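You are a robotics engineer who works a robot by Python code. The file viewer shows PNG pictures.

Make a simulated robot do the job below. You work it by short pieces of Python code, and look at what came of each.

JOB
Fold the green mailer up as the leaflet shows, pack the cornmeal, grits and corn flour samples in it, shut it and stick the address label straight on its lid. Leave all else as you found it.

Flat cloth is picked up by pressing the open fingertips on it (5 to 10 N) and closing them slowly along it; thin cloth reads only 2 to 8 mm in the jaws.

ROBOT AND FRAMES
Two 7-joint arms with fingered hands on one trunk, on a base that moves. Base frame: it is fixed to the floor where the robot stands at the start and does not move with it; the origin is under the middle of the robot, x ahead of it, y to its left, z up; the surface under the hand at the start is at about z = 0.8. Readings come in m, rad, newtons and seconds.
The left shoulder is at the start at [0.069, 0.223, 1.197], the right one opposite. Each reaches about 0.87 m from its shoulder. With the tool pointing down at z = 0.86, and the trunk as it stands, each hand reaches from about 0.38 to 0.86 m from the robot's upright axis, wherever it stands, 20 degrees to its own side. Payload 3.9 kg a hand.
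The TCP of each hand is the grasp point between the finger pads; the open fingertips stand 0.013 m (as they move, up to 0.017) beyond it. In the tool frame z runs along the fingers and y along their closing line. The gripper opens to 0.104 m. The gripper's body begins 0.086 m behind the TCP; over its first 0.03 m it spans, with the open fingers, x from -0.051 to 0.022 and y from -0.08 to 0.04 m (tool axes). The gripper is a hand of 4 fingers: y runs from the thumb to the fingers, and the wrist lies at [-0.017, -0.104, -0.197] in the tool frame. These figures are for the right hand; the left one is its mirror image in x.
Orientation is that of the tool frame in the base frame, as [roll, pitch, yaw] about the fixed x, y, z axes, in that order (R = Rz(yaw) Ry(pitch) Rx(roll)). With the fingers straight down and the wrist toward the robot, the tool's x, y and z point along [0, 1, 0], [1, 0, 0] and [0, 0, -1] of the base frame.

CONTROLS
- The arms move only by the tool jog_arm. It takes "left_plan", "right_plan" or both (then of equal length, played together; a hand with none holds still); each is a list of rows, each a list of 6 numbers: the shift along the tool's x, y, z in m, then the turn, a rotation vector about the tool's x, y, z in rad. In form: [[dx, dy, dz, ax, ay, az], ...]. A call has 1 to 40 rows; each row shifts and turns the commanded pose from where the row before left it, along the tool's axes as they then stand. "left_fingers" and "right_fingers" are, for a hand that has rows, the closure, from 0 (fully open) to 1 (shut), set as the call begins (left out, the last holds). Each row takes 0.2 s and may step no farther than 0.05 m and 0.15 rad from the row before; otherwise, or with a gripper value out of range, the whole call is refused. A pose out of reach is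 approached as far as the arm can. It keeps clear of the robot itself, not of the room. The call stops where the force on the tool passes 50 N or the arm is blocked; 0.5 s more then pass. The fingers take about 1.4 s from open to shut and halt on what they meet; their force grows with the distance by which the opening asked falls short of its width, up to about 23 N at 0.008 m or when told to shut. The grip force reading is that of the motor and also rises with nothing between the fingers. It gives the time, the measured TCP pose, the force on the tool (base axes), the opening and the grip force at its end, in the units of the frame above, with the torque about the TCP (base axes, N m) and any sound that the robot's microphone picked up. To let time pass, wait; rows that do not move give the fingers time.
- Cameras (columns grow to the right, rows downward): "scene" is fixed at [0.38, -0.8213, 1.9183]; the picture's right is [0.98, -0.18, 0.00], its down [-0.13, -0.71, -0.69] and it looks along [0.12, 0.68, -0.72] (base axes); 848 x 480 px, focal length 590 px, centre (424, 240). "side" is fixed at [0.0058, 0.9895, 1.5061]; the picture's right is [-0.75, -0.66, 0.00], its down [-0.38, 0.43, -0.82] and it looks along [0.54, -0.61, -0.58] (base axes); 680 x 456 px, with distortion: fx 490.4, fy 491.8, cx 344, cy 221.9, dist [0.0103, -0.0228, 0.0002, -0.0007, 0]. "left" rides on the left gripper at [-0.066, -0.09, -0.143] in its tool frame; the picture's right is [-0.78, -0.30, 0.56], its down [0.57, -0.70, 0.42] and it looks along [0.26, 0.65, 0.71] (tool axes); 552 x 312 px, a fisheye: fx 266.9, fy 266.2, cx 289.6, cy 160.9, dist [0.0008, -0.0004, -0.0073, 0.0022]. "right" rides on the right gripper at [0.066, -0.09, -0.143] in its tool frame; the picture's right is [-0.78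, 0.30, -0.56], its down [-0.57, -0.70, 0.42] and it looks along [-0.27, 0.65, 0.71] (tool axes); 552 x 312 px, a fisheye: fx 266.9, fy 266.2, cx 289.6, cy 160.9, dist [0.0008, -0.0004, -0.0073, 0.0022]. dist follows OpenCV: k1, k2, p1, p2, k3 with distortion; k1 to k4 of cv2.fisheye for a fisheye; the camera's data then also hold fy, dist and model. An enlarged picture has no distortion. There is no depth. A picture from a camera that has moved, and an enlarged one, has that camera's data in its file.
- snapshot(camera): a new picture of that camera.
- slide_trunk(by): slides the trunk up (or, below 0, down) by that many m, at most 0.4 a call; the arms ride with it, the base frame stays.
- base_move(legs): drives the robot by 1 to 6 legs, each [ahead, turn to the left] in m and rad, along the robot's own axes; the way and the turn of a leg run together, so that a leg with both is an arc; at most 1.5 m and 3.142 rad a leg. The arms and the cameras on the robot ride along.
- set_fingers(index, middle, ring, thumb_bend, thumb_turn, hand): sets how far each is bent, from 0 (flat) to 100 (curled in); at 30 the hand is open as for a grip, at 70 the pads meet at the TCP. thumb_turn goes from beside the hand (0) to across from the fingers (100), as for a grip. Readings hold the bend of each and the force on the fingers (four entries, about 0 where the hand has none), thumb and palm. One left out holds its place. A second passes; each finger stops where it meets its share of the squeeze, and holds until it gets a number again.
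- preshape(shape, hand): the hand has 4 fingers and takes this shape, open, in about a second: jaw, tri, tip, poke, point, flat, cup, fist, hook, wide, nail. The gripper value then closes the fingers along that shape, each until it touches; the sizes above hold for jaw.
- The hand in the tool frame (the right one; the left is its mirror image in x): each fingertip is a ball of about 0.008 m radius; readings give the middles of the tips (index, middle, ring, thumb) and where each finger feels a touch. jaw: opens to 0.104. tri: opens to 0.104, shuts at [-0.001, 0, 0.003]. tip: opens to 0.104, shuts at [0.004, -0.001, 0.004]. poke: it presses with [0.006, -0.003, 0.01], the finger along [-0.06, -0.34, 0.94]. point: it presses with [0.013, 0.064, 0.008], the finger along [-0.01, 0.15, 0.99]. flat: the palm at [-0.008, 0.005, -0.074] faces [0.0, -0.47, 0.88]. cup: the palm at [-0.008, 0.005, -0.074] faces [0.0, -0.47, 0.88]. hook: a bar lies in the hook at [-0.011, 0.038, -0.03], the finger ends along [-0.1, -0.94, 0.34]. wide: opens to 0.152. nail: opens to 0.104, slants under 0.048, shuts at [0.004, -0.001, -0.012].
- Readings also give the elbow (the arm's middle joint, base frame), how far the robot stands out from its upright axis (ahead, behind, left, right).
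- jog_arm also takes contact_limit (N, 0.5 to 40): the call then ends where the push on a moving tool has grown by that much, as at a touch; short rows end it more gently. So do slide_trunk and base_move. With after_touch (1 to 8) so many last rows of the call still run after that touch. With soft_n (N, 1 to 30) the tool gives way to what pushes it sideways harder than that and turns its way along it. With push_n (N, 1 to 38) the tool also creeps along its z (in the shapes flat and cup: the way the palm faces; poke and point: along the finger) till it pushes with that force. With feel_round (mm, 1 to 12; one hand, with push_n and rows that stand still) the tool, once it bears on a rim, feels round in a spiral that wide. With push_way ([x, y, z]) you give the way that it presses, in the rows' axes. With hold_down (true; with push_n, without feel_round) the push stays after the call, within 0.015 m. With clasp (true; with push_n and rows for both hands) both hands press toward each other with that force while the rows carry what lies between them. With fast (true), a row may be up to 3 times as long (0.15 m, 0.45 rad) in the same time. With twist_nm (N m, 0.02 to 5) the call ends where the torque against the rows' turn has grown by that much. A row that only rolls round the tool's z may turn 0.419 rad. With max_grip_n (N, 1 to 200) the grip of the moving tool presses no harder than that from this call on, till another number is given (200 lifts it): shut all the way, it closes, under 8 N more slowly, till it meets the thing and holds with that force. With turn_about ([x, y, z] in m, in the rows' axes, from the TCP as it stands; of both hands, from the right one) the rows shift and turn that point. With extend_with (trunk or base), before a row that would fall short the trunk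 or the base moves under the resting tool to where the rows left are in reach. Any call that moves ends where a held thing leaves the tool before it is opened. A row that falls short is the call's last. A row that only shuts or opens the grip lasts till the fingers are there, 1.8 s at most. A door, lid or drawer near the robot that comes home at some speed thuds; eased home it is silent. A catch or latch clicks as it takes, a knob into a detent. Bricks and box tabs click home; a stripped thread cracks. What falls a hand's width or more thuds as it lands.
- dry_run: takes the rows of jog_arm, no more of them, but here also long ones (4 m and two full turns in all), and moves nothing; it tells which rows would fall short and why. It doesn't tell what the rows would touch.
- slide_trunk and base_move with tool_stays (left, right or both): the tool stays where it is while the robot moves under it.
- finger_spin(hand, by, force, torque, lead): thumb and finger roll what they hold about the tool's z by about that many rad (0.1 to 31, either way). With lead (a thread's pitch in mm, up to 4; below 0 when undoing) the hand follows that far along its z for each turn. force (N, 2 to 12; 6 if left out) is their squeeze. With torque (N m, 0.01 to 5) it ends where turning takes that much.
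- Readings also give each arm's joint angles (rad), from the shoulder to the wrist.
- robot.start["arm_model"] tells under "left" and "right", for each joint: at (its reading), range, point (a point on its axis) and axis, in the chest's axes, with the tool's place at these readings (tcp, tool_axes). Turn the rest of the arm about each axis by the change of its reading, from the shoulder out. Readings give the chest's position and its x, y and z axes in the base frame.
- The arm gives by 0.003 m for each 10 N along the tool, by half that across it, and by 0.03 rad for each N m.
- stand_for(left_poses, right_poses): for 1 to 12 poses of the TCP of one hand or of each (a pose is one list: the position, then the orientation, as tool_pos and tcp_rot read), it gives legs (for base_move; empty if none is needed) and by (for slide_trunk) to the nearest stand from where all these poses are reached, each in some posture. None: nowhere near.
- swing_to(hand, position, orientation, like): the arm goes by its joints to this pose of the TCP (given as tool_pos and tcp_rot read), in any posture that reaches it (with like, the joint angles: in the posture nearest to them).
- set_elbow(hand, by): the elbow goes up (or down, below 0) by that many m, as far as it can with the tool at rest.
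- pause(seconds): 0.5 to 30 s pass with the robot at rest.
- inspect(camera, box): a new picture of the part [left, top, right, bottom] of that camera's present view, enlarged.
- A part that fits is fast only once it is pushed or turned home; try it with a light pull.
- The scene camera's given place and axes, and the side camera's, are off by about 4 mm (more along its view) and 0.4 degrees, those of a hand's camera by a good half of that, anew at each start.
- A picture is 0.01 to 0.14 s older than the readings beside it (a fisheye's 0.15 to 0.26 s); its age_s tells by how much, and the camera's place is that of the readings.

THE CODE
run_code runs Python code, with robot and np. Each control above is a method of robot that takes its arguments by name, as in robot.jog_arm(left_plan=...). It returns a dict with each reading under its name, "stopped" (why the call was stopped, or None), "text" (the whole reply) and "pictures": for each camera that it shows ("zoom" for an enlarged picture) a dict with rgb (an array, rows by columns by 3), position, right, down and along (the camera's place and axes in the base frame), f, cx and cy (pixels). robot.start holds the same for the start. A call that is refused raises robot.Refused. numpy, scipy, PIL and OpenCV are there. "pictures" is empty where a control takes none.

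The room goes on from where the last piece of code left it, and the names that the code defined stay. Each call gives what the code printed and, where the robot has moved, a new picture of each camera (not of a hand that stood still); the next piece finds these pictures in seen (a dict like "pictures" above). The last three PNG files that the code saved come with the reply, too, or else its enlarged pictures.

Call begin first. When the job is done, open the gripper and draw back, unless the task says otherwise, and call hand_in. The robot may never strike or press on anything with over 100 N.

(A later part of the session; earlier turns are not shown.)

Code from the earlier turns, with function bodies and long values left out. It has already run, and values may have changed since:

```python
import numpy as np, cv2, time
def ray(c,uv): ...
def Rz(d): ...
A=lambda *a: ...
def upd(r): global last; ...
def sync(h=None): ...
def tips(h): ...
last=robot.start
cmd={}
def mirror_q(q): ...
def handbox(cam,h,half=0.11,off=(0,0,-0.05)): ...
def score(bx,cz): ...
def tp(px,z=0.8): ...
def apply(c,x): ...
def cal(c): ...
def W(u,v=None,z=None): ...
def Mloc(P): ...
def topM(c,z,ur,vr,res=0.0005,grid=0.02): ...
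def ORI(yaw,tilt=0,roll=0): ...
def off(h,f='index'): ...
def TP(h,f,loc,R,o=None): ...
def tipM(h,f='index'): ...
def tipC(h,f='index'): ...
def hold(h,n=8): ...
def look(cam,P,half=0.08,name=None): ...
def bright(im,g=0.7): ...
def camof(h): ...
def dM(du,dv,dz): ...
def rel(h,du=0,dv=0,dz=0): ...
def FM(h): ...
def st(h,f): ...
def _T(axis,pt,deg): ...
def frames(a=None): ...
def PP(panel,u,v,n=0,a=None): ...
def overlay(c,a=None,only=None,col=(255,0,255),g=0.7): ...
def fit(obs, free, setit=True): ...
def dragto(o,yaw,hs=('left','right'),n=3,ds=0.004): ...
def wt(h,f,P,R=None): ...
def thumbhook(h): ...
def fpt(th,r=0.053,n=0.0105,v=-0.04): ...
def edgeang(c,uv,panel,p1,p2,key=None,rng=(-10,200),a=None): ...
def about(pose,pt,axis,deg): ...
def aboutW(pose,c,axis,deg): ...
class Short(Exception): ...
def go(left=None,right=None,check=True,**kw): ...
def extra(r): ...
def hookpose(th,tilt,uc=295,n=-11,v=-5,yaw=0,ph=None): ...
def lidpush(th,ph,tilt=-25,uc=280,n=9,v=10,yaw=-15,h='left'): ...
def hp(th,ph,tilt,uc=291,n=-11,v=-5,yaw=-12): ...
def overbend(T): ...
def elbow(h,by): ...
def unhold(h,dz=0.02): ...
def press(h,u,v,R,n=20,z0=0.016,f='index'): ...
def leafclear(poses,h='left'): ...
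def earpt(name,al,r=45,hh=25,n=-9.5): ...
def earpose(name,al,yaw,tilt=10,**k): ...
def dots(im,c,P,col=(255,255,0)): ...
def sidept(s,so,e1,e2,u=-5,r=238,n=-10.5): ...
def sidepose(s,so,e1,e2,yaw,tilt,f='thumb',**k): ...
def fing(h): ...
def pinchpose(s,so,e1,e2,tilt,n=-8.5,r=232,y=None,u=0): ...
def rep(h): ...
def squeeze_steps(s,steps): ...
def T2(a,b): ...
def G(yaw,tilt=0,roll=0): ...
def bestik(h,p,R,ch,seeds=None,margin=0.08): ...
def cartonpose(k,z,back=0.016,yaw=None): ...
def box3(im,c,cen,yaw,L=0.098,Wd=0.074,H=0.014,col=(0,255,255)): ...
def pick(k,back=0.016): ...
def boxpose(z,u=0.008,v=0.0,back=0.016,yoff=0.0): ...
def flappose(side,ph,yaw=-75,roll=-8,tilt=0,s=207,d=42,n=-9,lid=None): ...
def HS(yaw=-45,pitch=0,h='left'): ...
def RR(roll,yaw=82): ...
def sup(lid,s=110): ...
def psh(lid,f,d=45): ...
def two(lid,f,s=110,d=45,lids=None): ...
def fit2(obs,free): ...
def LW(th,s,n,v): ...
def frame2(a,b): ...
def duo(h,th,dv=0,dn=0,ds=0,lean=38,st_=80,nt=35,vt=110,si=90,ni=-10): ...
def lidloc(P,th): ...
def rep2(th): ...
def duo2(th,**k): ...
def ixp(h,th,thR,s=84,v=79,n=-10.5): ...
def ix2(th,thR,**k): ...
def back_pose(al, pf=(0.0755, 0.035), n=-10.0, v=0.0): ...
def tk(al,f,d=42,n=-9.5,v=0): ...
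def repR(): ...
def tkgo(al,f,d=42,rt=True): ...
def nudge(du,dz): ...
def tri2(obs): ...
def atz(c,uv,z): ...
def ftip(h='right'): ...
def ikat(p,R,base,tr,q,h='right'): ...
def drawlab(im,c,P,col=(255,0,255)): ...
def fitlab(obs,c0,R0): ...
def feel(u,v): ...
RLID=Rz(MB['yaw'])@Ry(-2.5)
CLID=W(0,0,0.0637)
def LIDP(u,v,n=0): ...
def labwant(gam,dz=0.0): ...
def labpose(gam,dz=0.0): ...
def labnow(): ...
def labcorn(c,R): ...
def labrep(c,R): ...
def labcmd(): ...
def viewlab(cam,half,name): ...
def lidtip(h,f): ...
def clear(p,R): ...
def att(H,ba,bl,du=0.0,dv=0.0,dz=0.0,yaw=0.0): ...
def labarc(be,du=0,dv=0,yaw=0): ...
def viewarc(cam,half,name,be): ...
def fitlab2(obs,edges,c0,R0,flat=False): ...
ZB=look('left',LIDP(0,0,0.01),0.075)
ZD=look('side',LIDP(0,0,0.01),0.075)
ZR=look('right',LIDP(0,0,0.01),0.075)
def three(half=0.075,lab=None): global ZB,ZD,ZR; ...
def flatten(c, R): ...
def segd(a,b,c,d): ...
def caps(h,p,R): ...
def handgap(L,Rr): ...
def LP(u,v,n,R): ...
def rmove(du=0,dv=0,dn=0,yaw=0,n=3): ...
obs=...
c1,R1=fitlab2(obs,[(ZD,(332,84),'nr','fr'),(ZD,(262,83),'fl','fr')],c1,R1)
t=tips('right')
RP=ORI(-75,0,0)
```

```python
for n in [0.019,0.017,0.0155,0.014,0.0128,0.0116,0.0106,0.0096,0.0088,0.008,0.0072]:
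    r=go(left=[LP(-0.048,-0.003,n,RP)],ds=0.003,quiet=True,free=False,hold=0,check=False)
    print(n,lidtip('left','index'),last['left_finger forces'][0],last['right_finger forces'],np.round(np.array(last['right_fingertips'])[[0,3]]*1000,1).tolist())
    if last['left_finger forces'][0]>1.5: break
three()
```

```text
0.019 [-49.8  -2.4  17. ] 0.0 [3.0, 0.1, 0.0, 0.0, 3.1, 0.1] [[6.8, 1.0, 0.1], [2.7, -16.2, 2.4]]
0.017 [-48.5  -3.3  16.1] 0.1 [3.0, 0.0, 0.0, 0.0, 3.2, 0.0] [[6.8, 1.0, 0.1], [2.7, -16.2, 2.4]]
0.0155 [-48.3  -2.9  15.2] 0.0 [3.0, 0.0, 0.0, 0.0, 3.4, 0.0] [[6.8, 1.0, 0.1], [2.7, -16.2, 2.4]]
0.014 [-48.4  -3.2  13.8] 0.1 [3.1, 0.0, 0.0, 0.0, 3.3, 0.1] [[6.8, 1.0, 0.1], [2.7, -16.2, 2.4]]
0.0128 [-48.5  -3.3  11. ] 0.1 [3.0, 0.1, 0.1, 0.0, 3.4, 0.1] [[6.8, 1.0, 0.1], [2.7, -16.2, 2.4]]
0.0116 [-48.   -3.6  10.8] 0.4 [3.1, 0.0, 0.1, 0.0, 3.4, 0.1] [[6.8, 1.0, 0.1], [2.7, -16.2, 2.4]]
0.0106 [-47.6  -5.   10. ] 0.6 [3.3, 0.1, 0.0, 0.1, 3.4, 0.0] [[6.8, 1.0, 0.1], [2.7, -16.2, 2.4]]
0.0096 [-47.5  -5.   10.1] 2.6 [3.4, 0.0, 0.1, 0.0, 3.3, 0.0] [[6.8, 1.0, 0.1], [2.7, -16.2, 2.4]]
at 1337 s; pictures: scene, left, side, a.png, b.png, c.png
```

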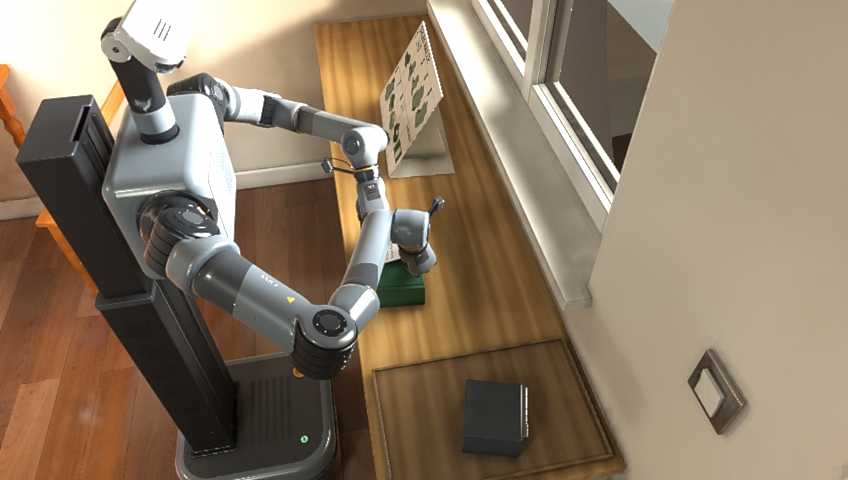

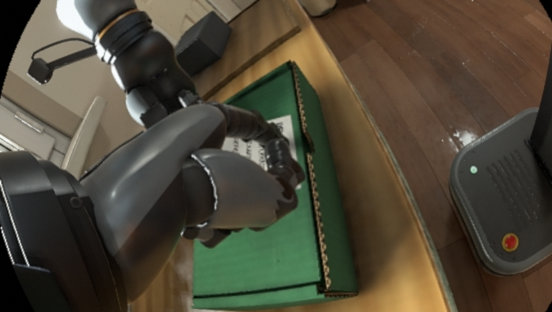

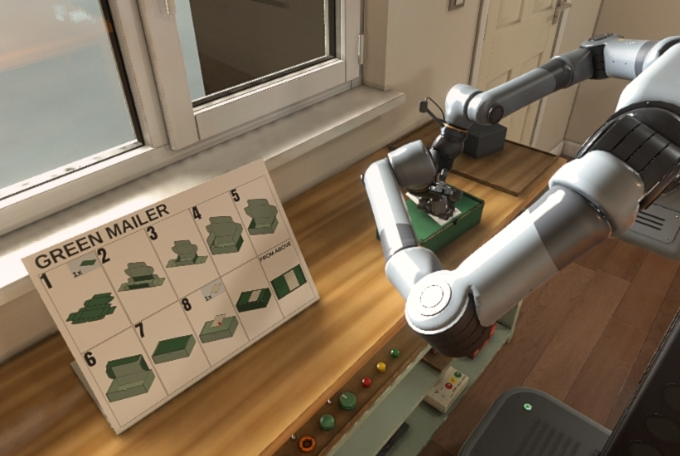

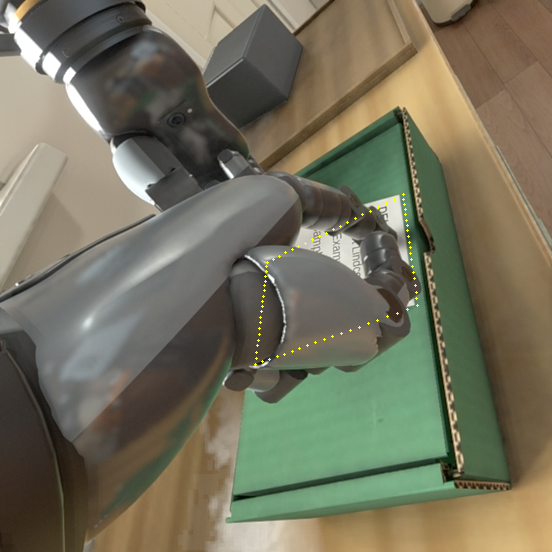

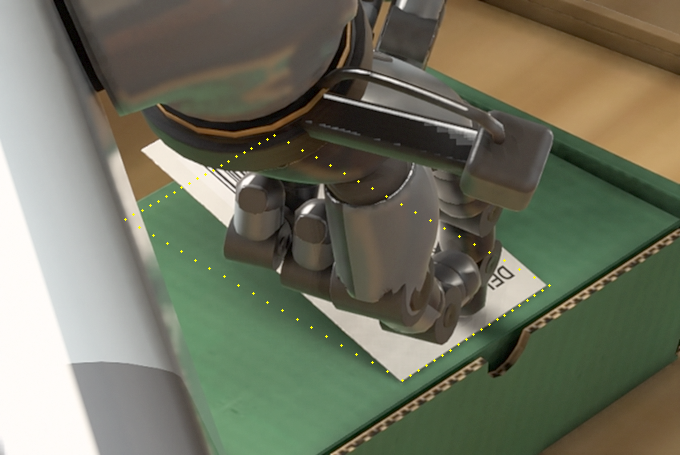

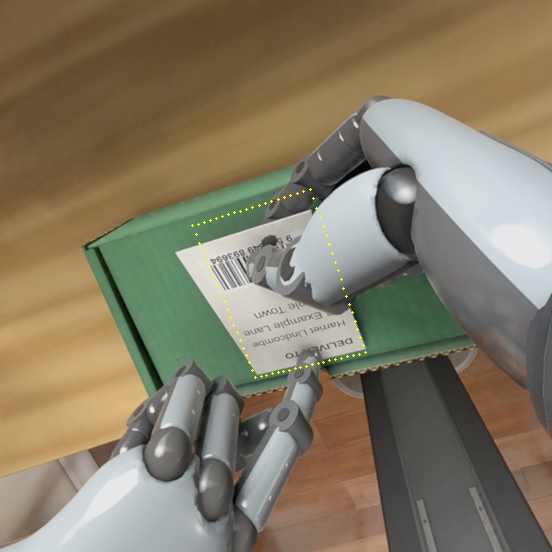

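```python
hold('left',4); print(lidtip('left','index'),last['left_finger forces'][0])
r=upd(robot.set_fingers(hand='right',thumb_bend=55)); ftip(); print(lidtip('right','index'),lidtip('right','thumb'),lidtip('left','index'),last['left_finger forces'][0])
three()
```

```text
left p [0.4376 0.2006 0.8705] err mm [0. 0. 0.] 0.0deg F [-0.7, 0.8, 4.3] ff [5.0, 0.0, 0.0, 0.0, 0.1, 0.0] gap 0.0
[-46.   -5.5   9.2] 5.0
[[6.8, 1.0, 0.1], [6.9, -30.2, 2.9]] [73.0, 97.0, 100.0, 60.0, 95.0] [0.5, 0.0, 0.0, 0.0, 0.0, 0.1] [[0.0061, -0.0056, -0.0013], None, None, None] 0.0145
[ 45.3 -12.1  22.7] [30.8  2.3 46.4] [-49.2  -4.9   9.4] 4.6
at 1340 s; pictures: scene, right, side, a.png, b.png, c.png
```

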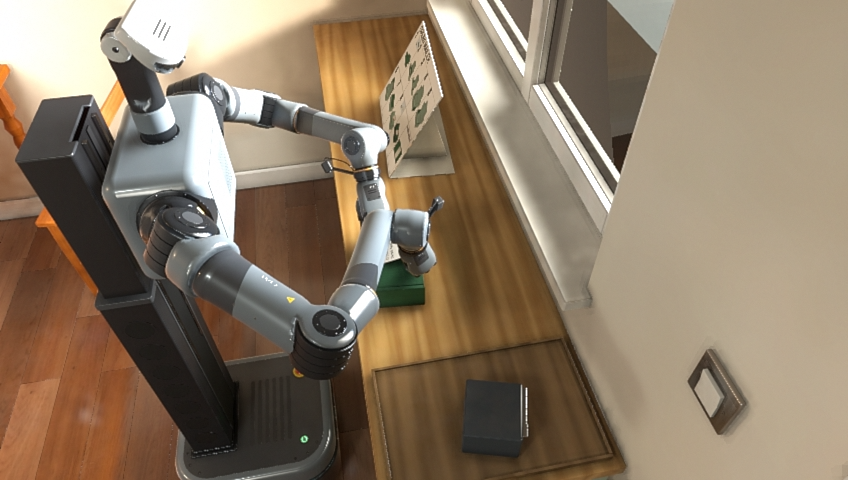

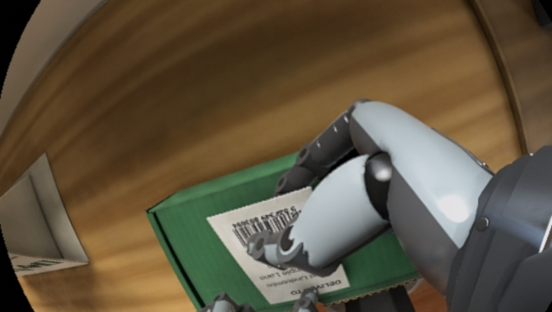

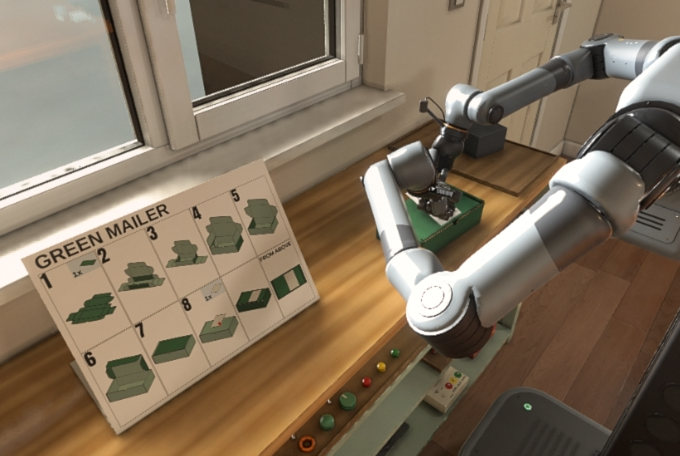

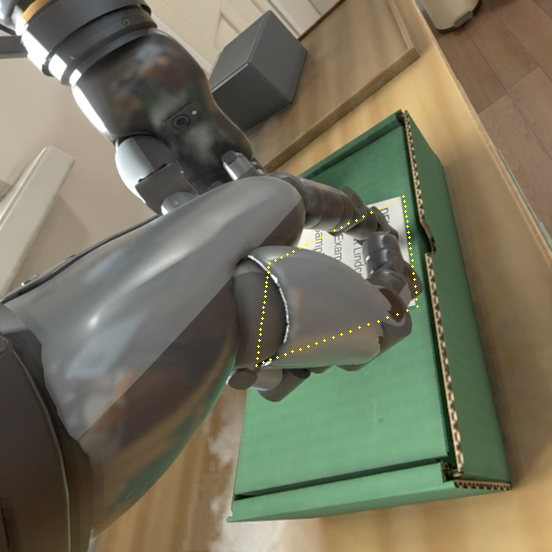

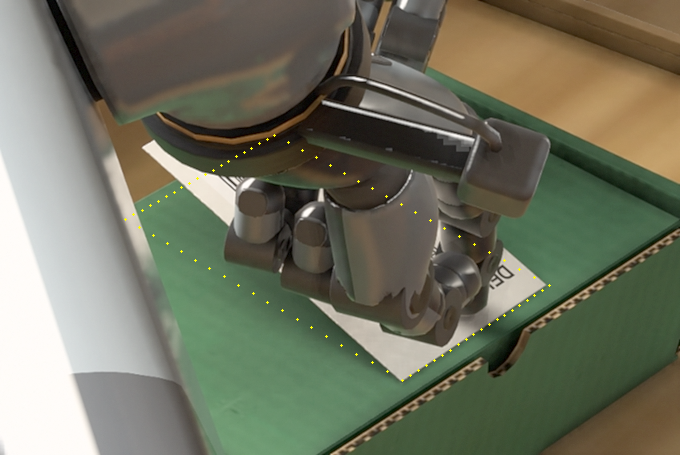

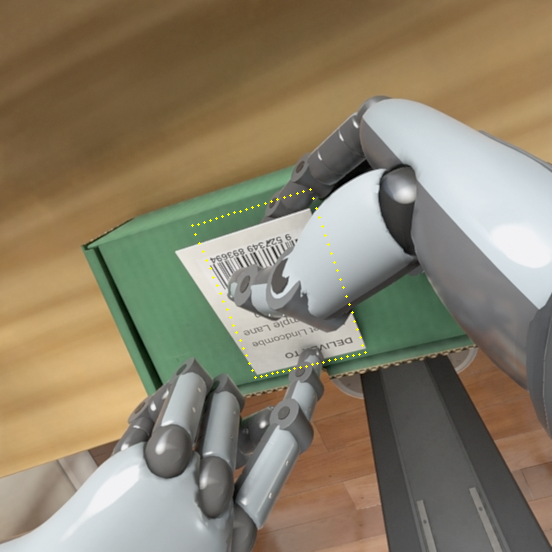

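```python
def rshift(du=0,dv=0,dn=0): return (cmd['right'][0]+RLID@A(du,dv,dn),cmd['right'][1])
def stt(): print('R',lidtip('right','index'),last['right_finger forces'],'L',lidtip('left','index'),last['left_finger forces'][0],extra(last))
r=go(right=rshift(du=0.004),free=False,ds=0.001,quiet=True,hold=1); stt()
r=upd(robot.set_fingers(hand='right',index=71)); ftip(); stt()
three()
```

```text
R [ 50.3 -13.3  15.9] [0.4, 0.1, 0.1, 0.0, 0.0, 0.0] L [-48.6  -3.9  10.8] 3.6 
[[7.2, 7.8, 3.8], [6.9, -30.2, 2.9]] [70.0, 97.0, 100.0, 59.0, 95.0] [0.6, 0.0, 0.0, 0.0, 0.1, 0.0] [[0.008, 0.0025, -0.0006], None, None, None] 0.023
R [ 49.7 -11.9  13.4] [0.6, 0.0, 0.0, 0.0, 0.1, 0.0] L [-48.9  -3.2  11.1] 4.6
at 1344 s; pictures: scene, right, side, a.png, b.png, c.png
```

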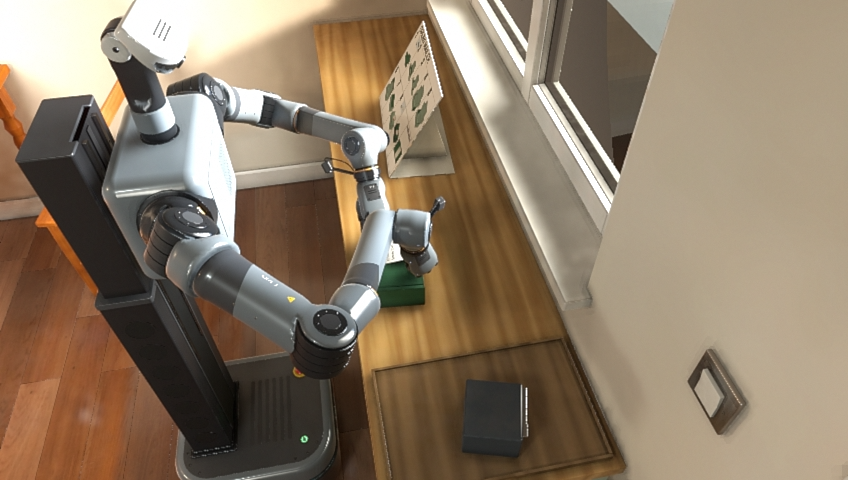

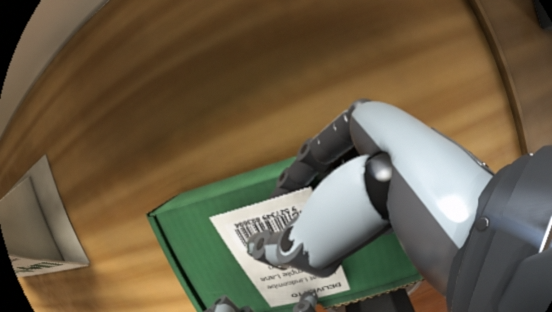

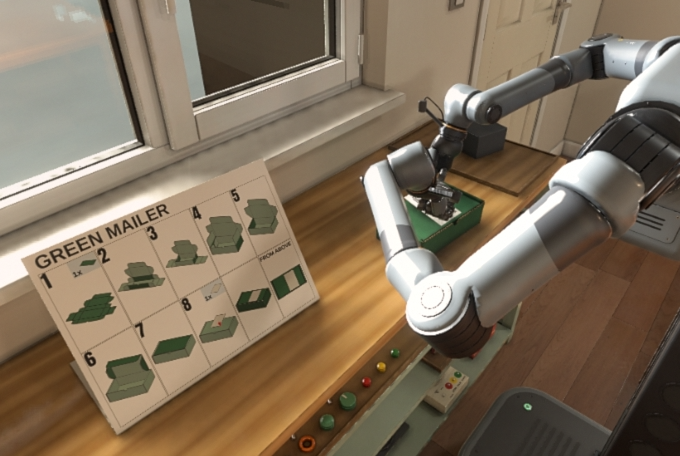

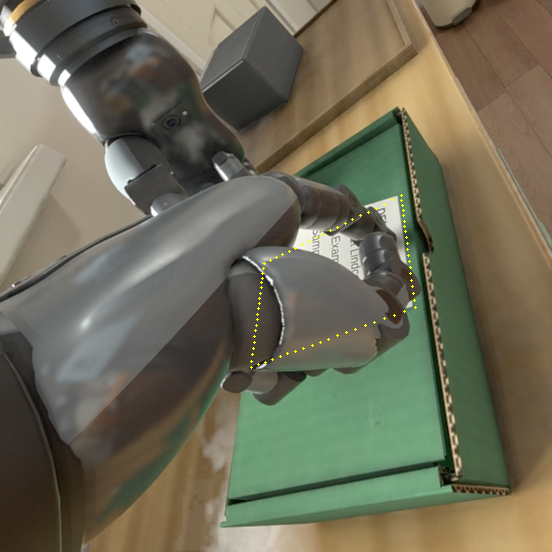

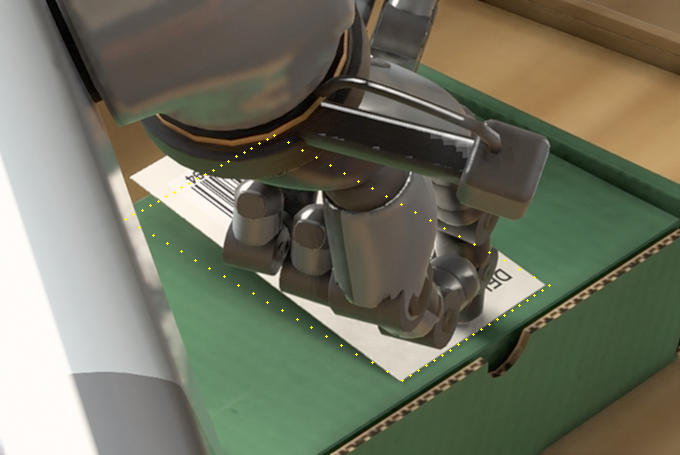

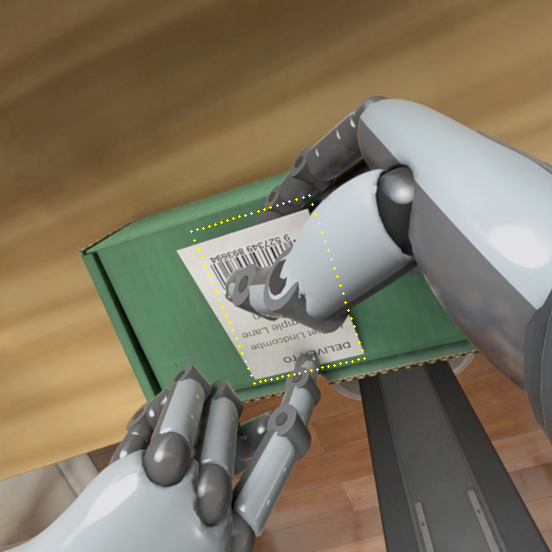

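```python
for k in range(3):
    r=go(right=rshift(du=0.006),free=False,ds=0.0012,quiet=True,hold=0); stt()
three()
```

```text
R [ 56.4 -11.7  17.1] [0.5, 0.1, 0.0, 0.1, 0.0, 0.0] L [-47.8  -4.4  11.2] 3.8 
R [ 61.4 -10.9  17.3] [1.0, 0.1, 0.0, 0.1, 0.0, 0.0] L [-48.   -4.2  10.5] 5.1 
R [ 67.4 -11.1  15.9] [0.1, 0.0, 0.1, 0.1, 0.0, 0.0] L [-47.6  -4.    7. ] 2.7
at 1349 s; pictures: scene, right, side, a.png, b.png, c.png
```

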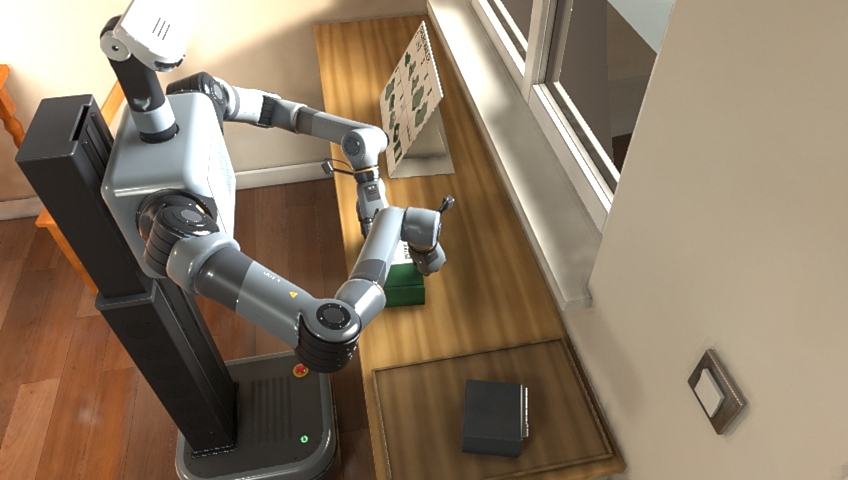

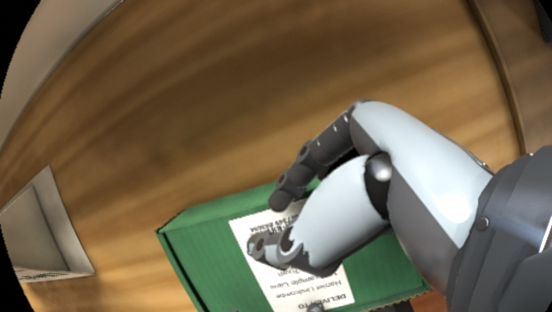

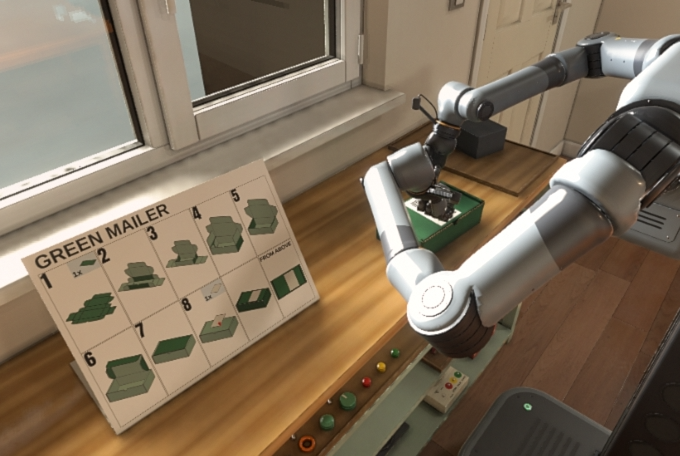

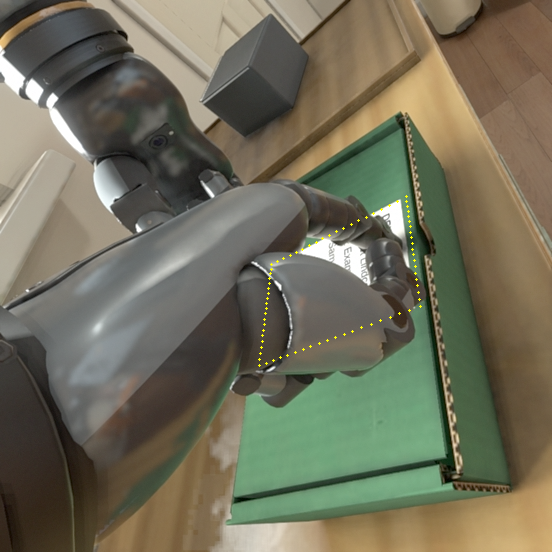

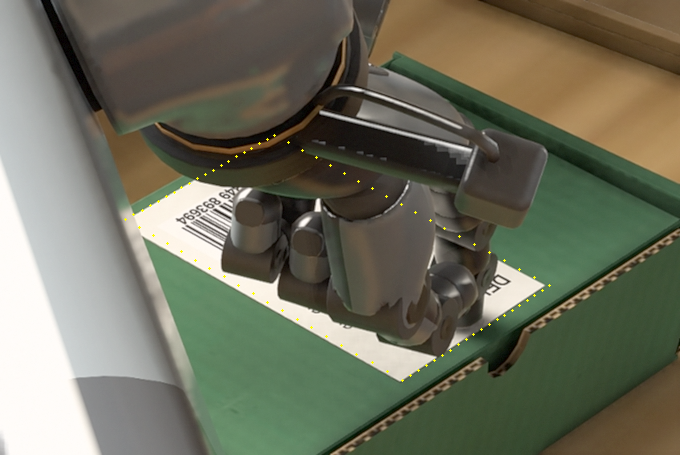

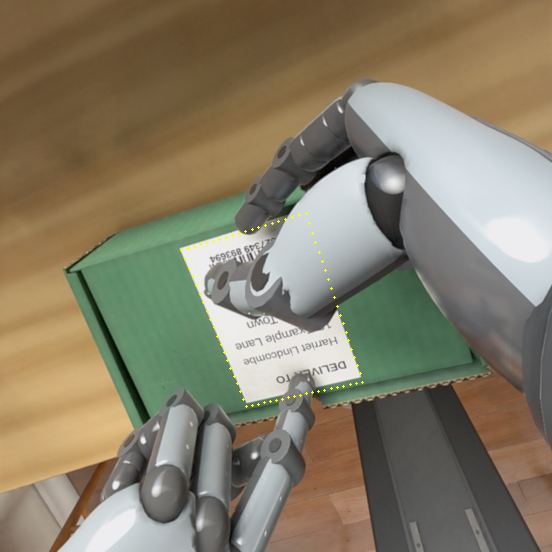

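```python
r=go(right=rshift(du=0.003,dn=0.04),free=False,ds=0.008,quiet=True)
r=go(right=rshift(du=0.0,dv=-0.14,dn=0.08),ds=0.02)
stt()
unhold('left',0.03)
r=go(left=[TP('left','index',(-0.085,0.16,0.135),ORI(-75,-8,0))],ds=0.02)
three(0.085)
```

```text
right p [ 0.5238 -0.0237  1.0091] err mm [ 0.1 -1.2  1.9] 0.3deg F [0.0, 0.6, -0.2] ff [0.1, 0.0, 0.0, 0.0, 0.1, 0.0] gap 0.02
R [  70.2 -151.6  137.8] [0.1, 0.0, 0.0, 0.0, 0.1, 0.0] L [-47.5  -4.3   7. ] 4.4 
  left p [0.4161 0.3685 0.9252] err mm [-0.6 -0.2 -0.5] 0.3deg F [0.9, -0.2, 0.2] ff [0.0, 0.0, 0.0, 0.1, 0.0, 0.0] gap 0.0003
at 1357 s; pictures: scene, right, left, side, a.png, b.png, c.png
```

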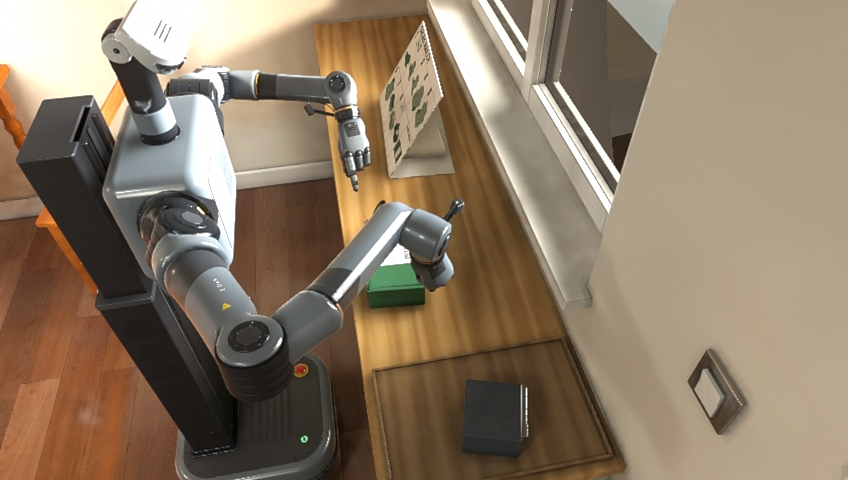

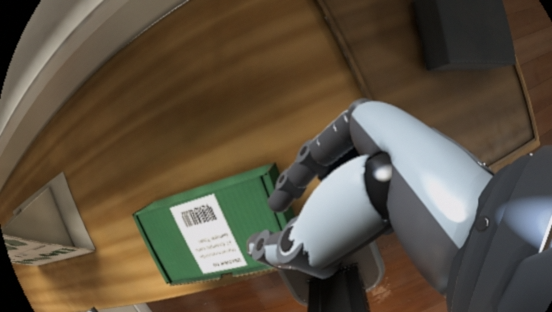

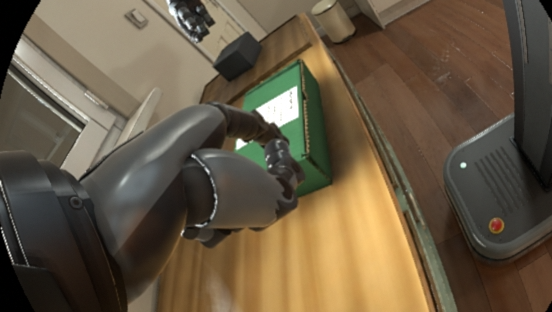

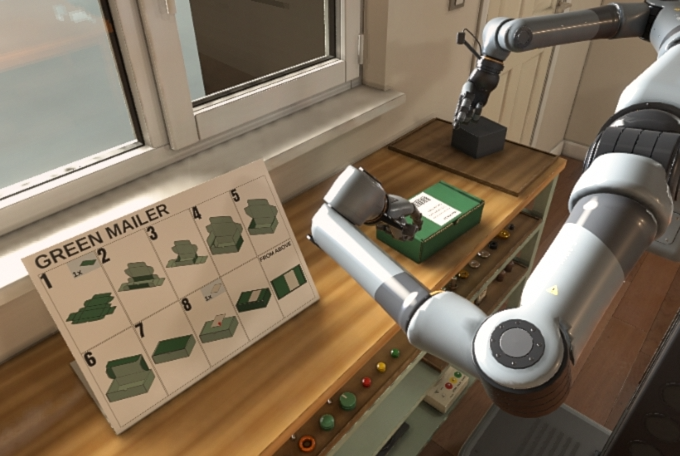

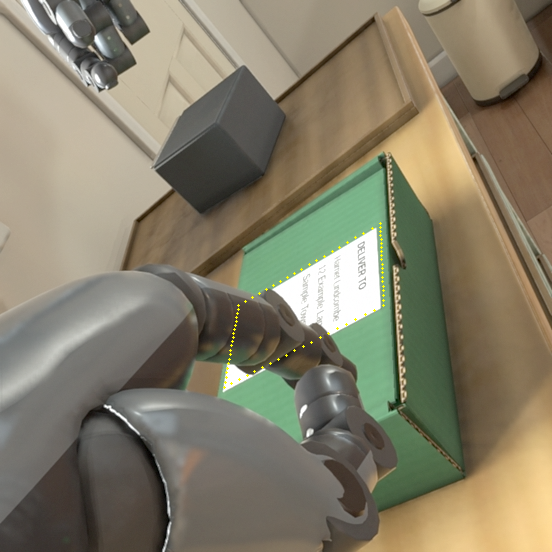

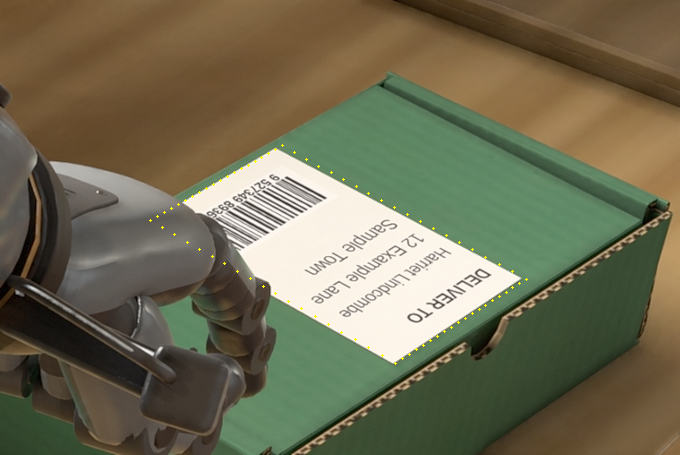

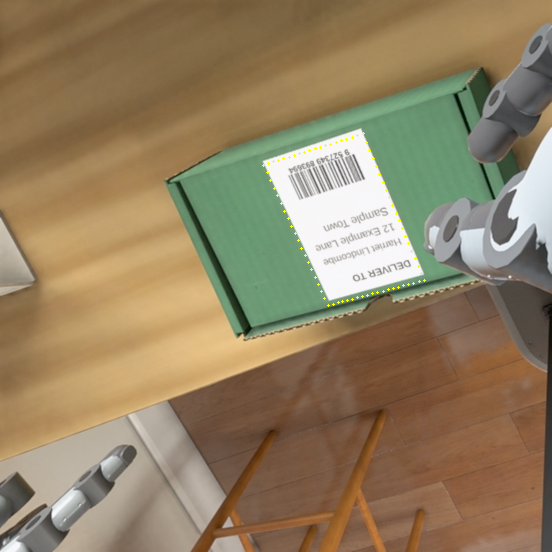

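```python
Z1=look('right',LIDP(0,0,0),0.07,'a.png'); Z2=look('side',LIDP(0.02,-0.02,0),0.055,'b.png')
```

```text
at 1357 s; pictures: a.png, b.png
```

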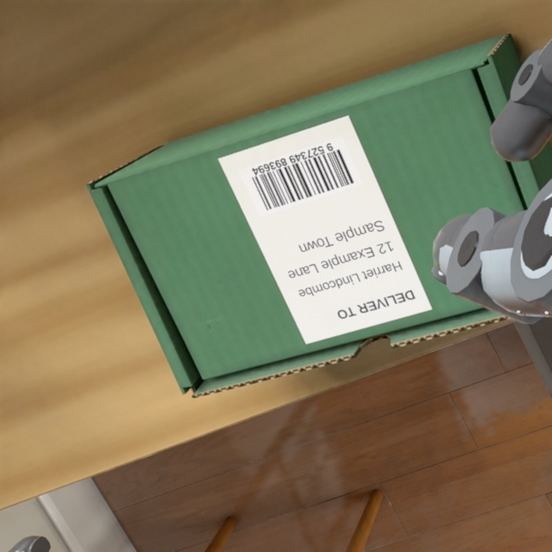

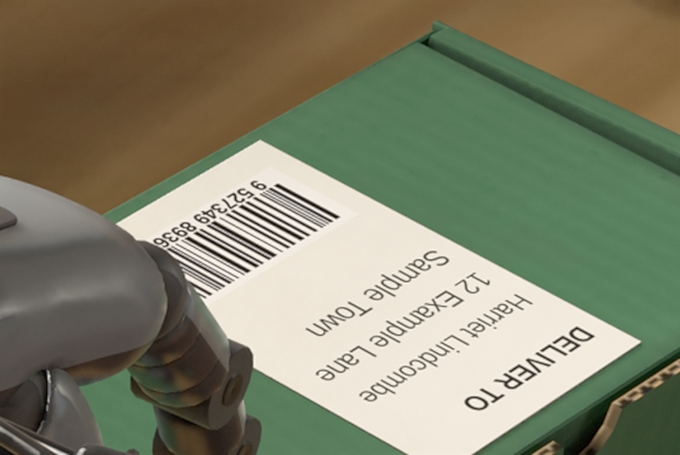

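```python
def onlid(z,uv,n=0):
    d=ray(cal(z),uv); o=cal(z)['position']; t=((LIDP(0,0,n)-o)@RLID[:,2])/(d@RLID[:,2]); return np.round(((o+t*d-CLID)@RLID)[:2]*1000,1)
for k,uv in dict(lidBL=(107,186),lidBR=(474,69),lidFL=(202,379),lidFmid=(470,313),fl=(218,158),fr=(349,115),nl=(305,344),nr=(432,309)).items(): print(k,onlid(Z1,uv))
for k,uv in dict(lidBR=(418,42),lidB=(105,216),lidF=(500,455),lidF2=(680,348),fr=(260,140),nr=(641,342),f2=(116,224),n2=(470,455)).items(): print('side',k,onlid(Z2,uv))
```

```text
lidBL [ 63.2 102.6]
lidBR [  63.9 -107. ]
lidFL [-58.5 103.2]
lidFmid [-60.1 -58.6]
fl [59.7 36.8]
fr [ 60.7 -38.7]
nl [-53.6  36. ]
nr [-52.4 -39.8]
side lidBR [  59.7 -100.3]
side lidB [60.5 19.6]
side lidF [-61.2  23.4]
side lidF2 [-63.5 -41.9]
side fr [ 57.2 -34.6]
side nr [-56.1 -36.9]
side f2 [56.5 20.2]
side n2 [-56.7  28.6]
at 1357 s; pictures: none, as the robot has not moved
```

```python
def lpress(u,v,N=7,rows=10):
    go(left=[LP(u,v,0.02,RP)],ds=0.015,quiet=True,hold=1)
    go(left=[LP(u,v,0.0085,RP)],ds=0.004,quiet=True,free=False,contact_limit=4)
    way=cmd['left'][1].T@(-RLID[:,2])
    r=upd(robot.jog_arm(left_plan=[[0]*6]*rows,push_n=N,push_way=[float(x) for x in way])); sync('left')
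    print((u,v),lidtip('left','index'),last['left_finger forces'][0],extra(r))
    go(left=[LP(u,v,0.02,RP)],ds=0.005,quiet=True,free=False)
go(left=[LP(-0.03,0.08,0.06,RP),LP(0.002,0,0.035,RP)],ds=0.02,quiet=True)
lpress(0.002,0.0,8,15)
three(0.085)
```

```text
(0.002, 0.0) [ 2.3 -2.6  6.7] 7.1
at 1366 s; pictures: scene, left, side, a.png, b.png, c.png
```

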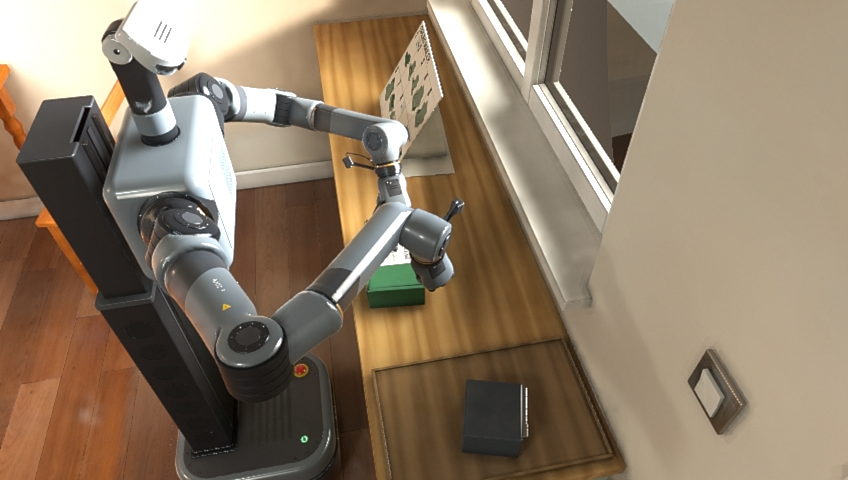

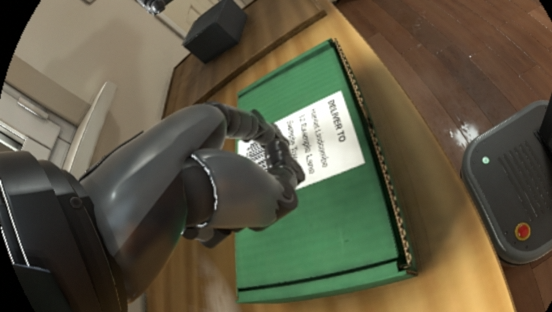

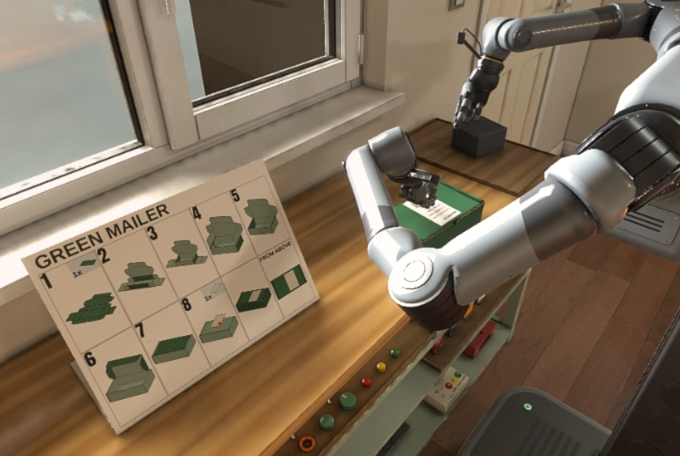

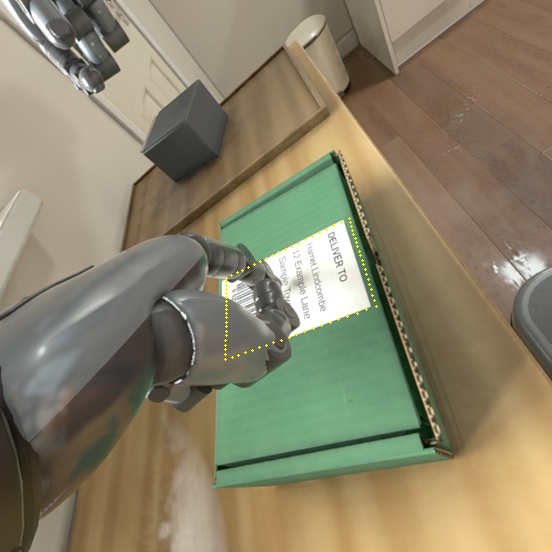

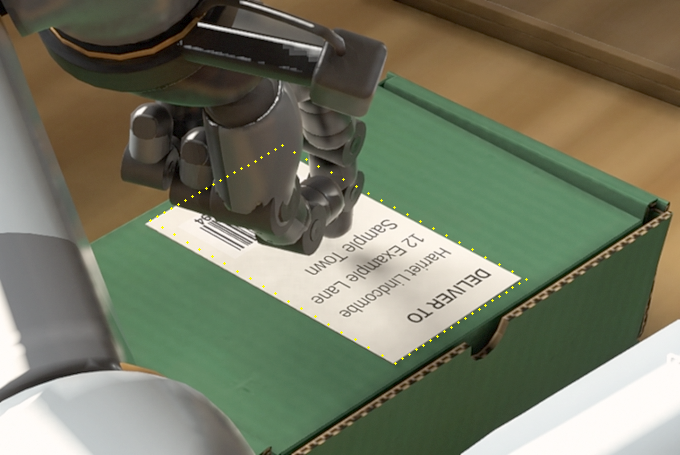

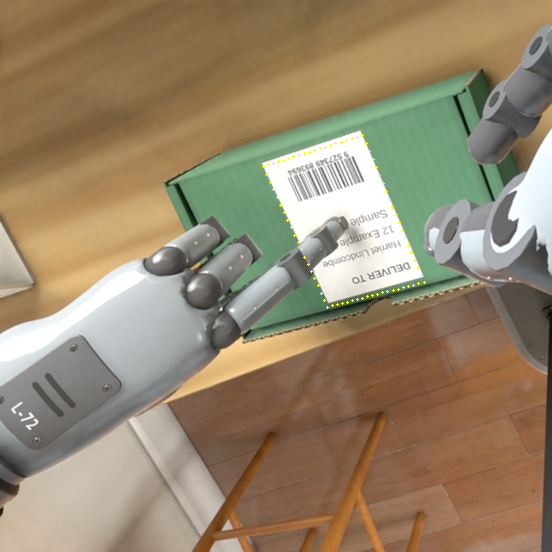

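```python
for u,v in [(0.002,0.027),(0.048,0.027),(0.048,0.0),(0.048,-0.027),(0.002,-0.027),(-0.044,-0.027),(-0.044,0.0),(-0.044,0.027),(-0.022,0.0),(0.025,0.0)]:
    lpress(u,v,8,8)
three(0.085)
```

```text
(0.002, 0.027) [ 3.8 26.6  6. ] 7.8 
(0.048, 0.027) [48.  25.1  5.3] 7.0 
(0.048, 0.0) [48.8 -0.5  5. ] 8.1 
(0.048, -0.027) [ 48.3 -26.6   4.6] 8.1 
(0.002, -0.027) [  0.5 -29.3   6.9] 7.2 
(-0.044, -0.027) [-41.7 -26.5   6.8] 7.8 
(-0.044, 0.0) [-42.8  -2.2   5.8] 8.0 
(-0.044, 0.027) [-43.5  25.5   6.3] 7.2 
(-0.022, 0.0) [-20.   -2.4   7.2] 8.6 
(0.025, 0.0) [23.9  0.8  6.5] 7.8
at 1415 s; pictures: scene, left, side, a.png, b.png, c.png
```

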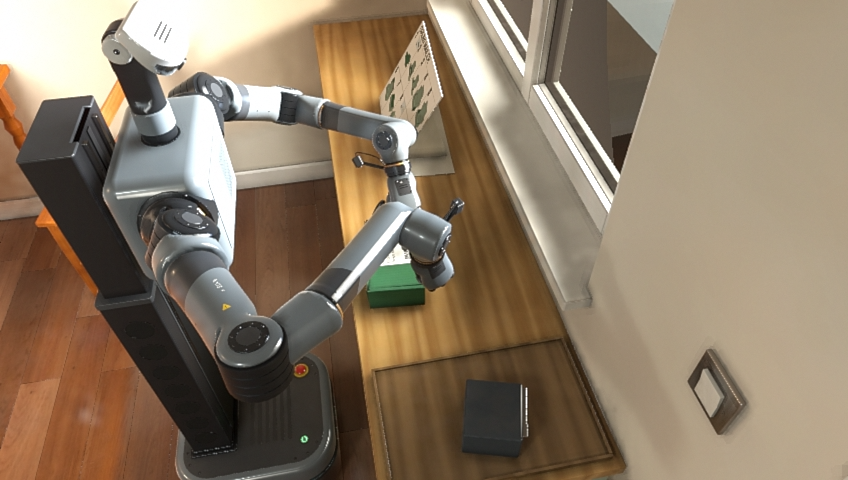

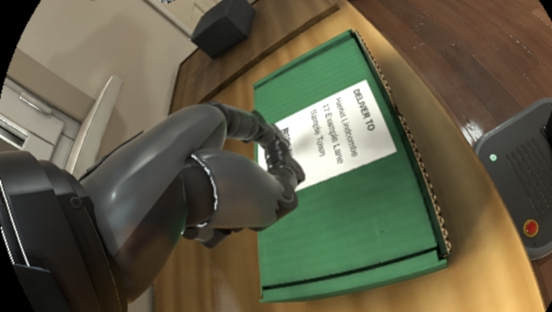

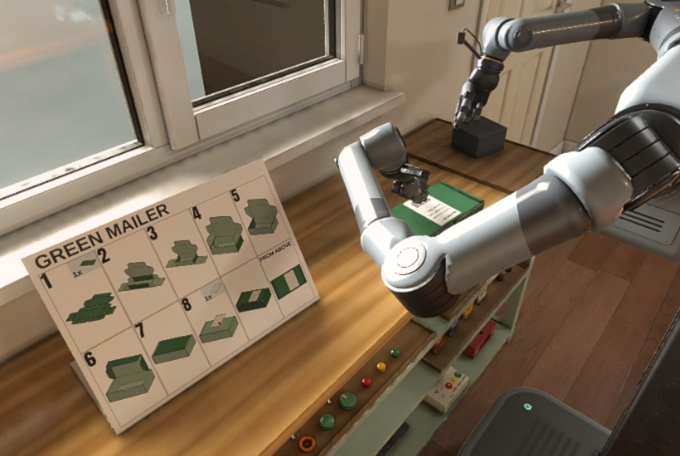

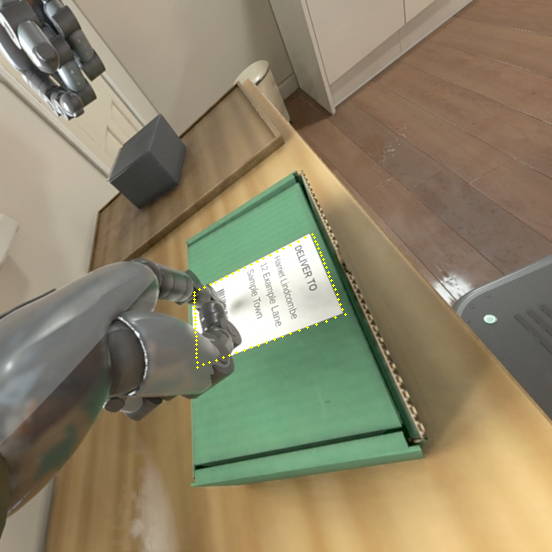

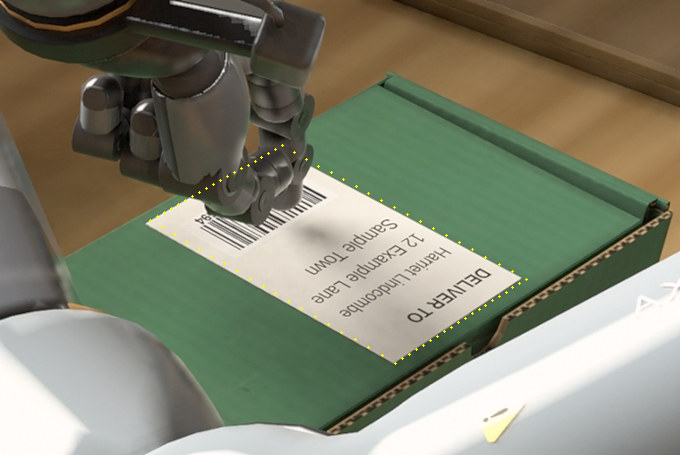

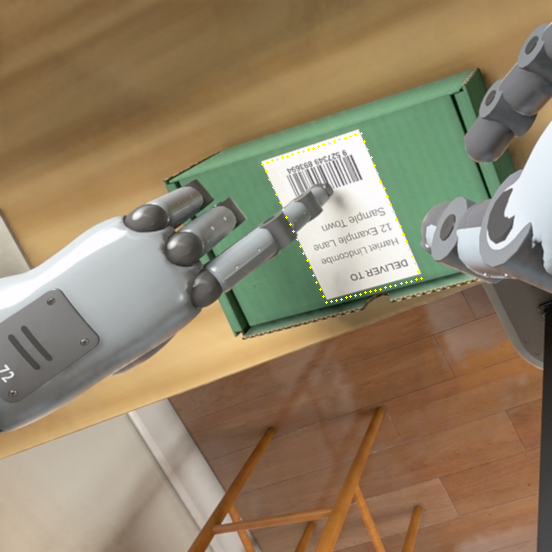

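```python
Za=look('side',LIDP(-0.05,0,0),0.04)
go(left=[LP(0.002,-0.004,0.02,RP)],ds=0.015,quiet=True,hold=1)
go(left=[LP(0.002,-0.004,0.0085,RP)],ds=0.004,quiet=True,free=False,contact_limit=4)
Rr=cmd['left'][1]; way=Rr.T@(-RLID[:,2]); step=Rr.T@(RLID[:,1]*0.001)
r=upd(robot.jog_arm(left_plan=[[0]*6]*5+[[*map(float,step),0,0,0]]*8,push_n=3,push_way=[float(x) for x in way])); sync('left')
print(lidtip('left','index'),last['left_finger forces'][0],FM('left'),extra(r))
p,R=cmd['left']; go(left=[(p+A(0,0,0.02),R)],ds=0.005,quiet=True,free=False)
go(left=[TP('left','index',(-0.085,0.16,0.135),ORI(-75,-8,0))],ds=0.02,quiet=True)
Z1=look('right',LIDP(0,0,0),0.07,'a.png'); Z2=look('side',LIDP(0.02,-0.02,0),0.055,'b.png')
```

```text
[3.  0.6 5.7] 3.0 [ 1.  -1.   3.3]
at 1423 s; pictures: scene, left, side, a.png, b.png
```

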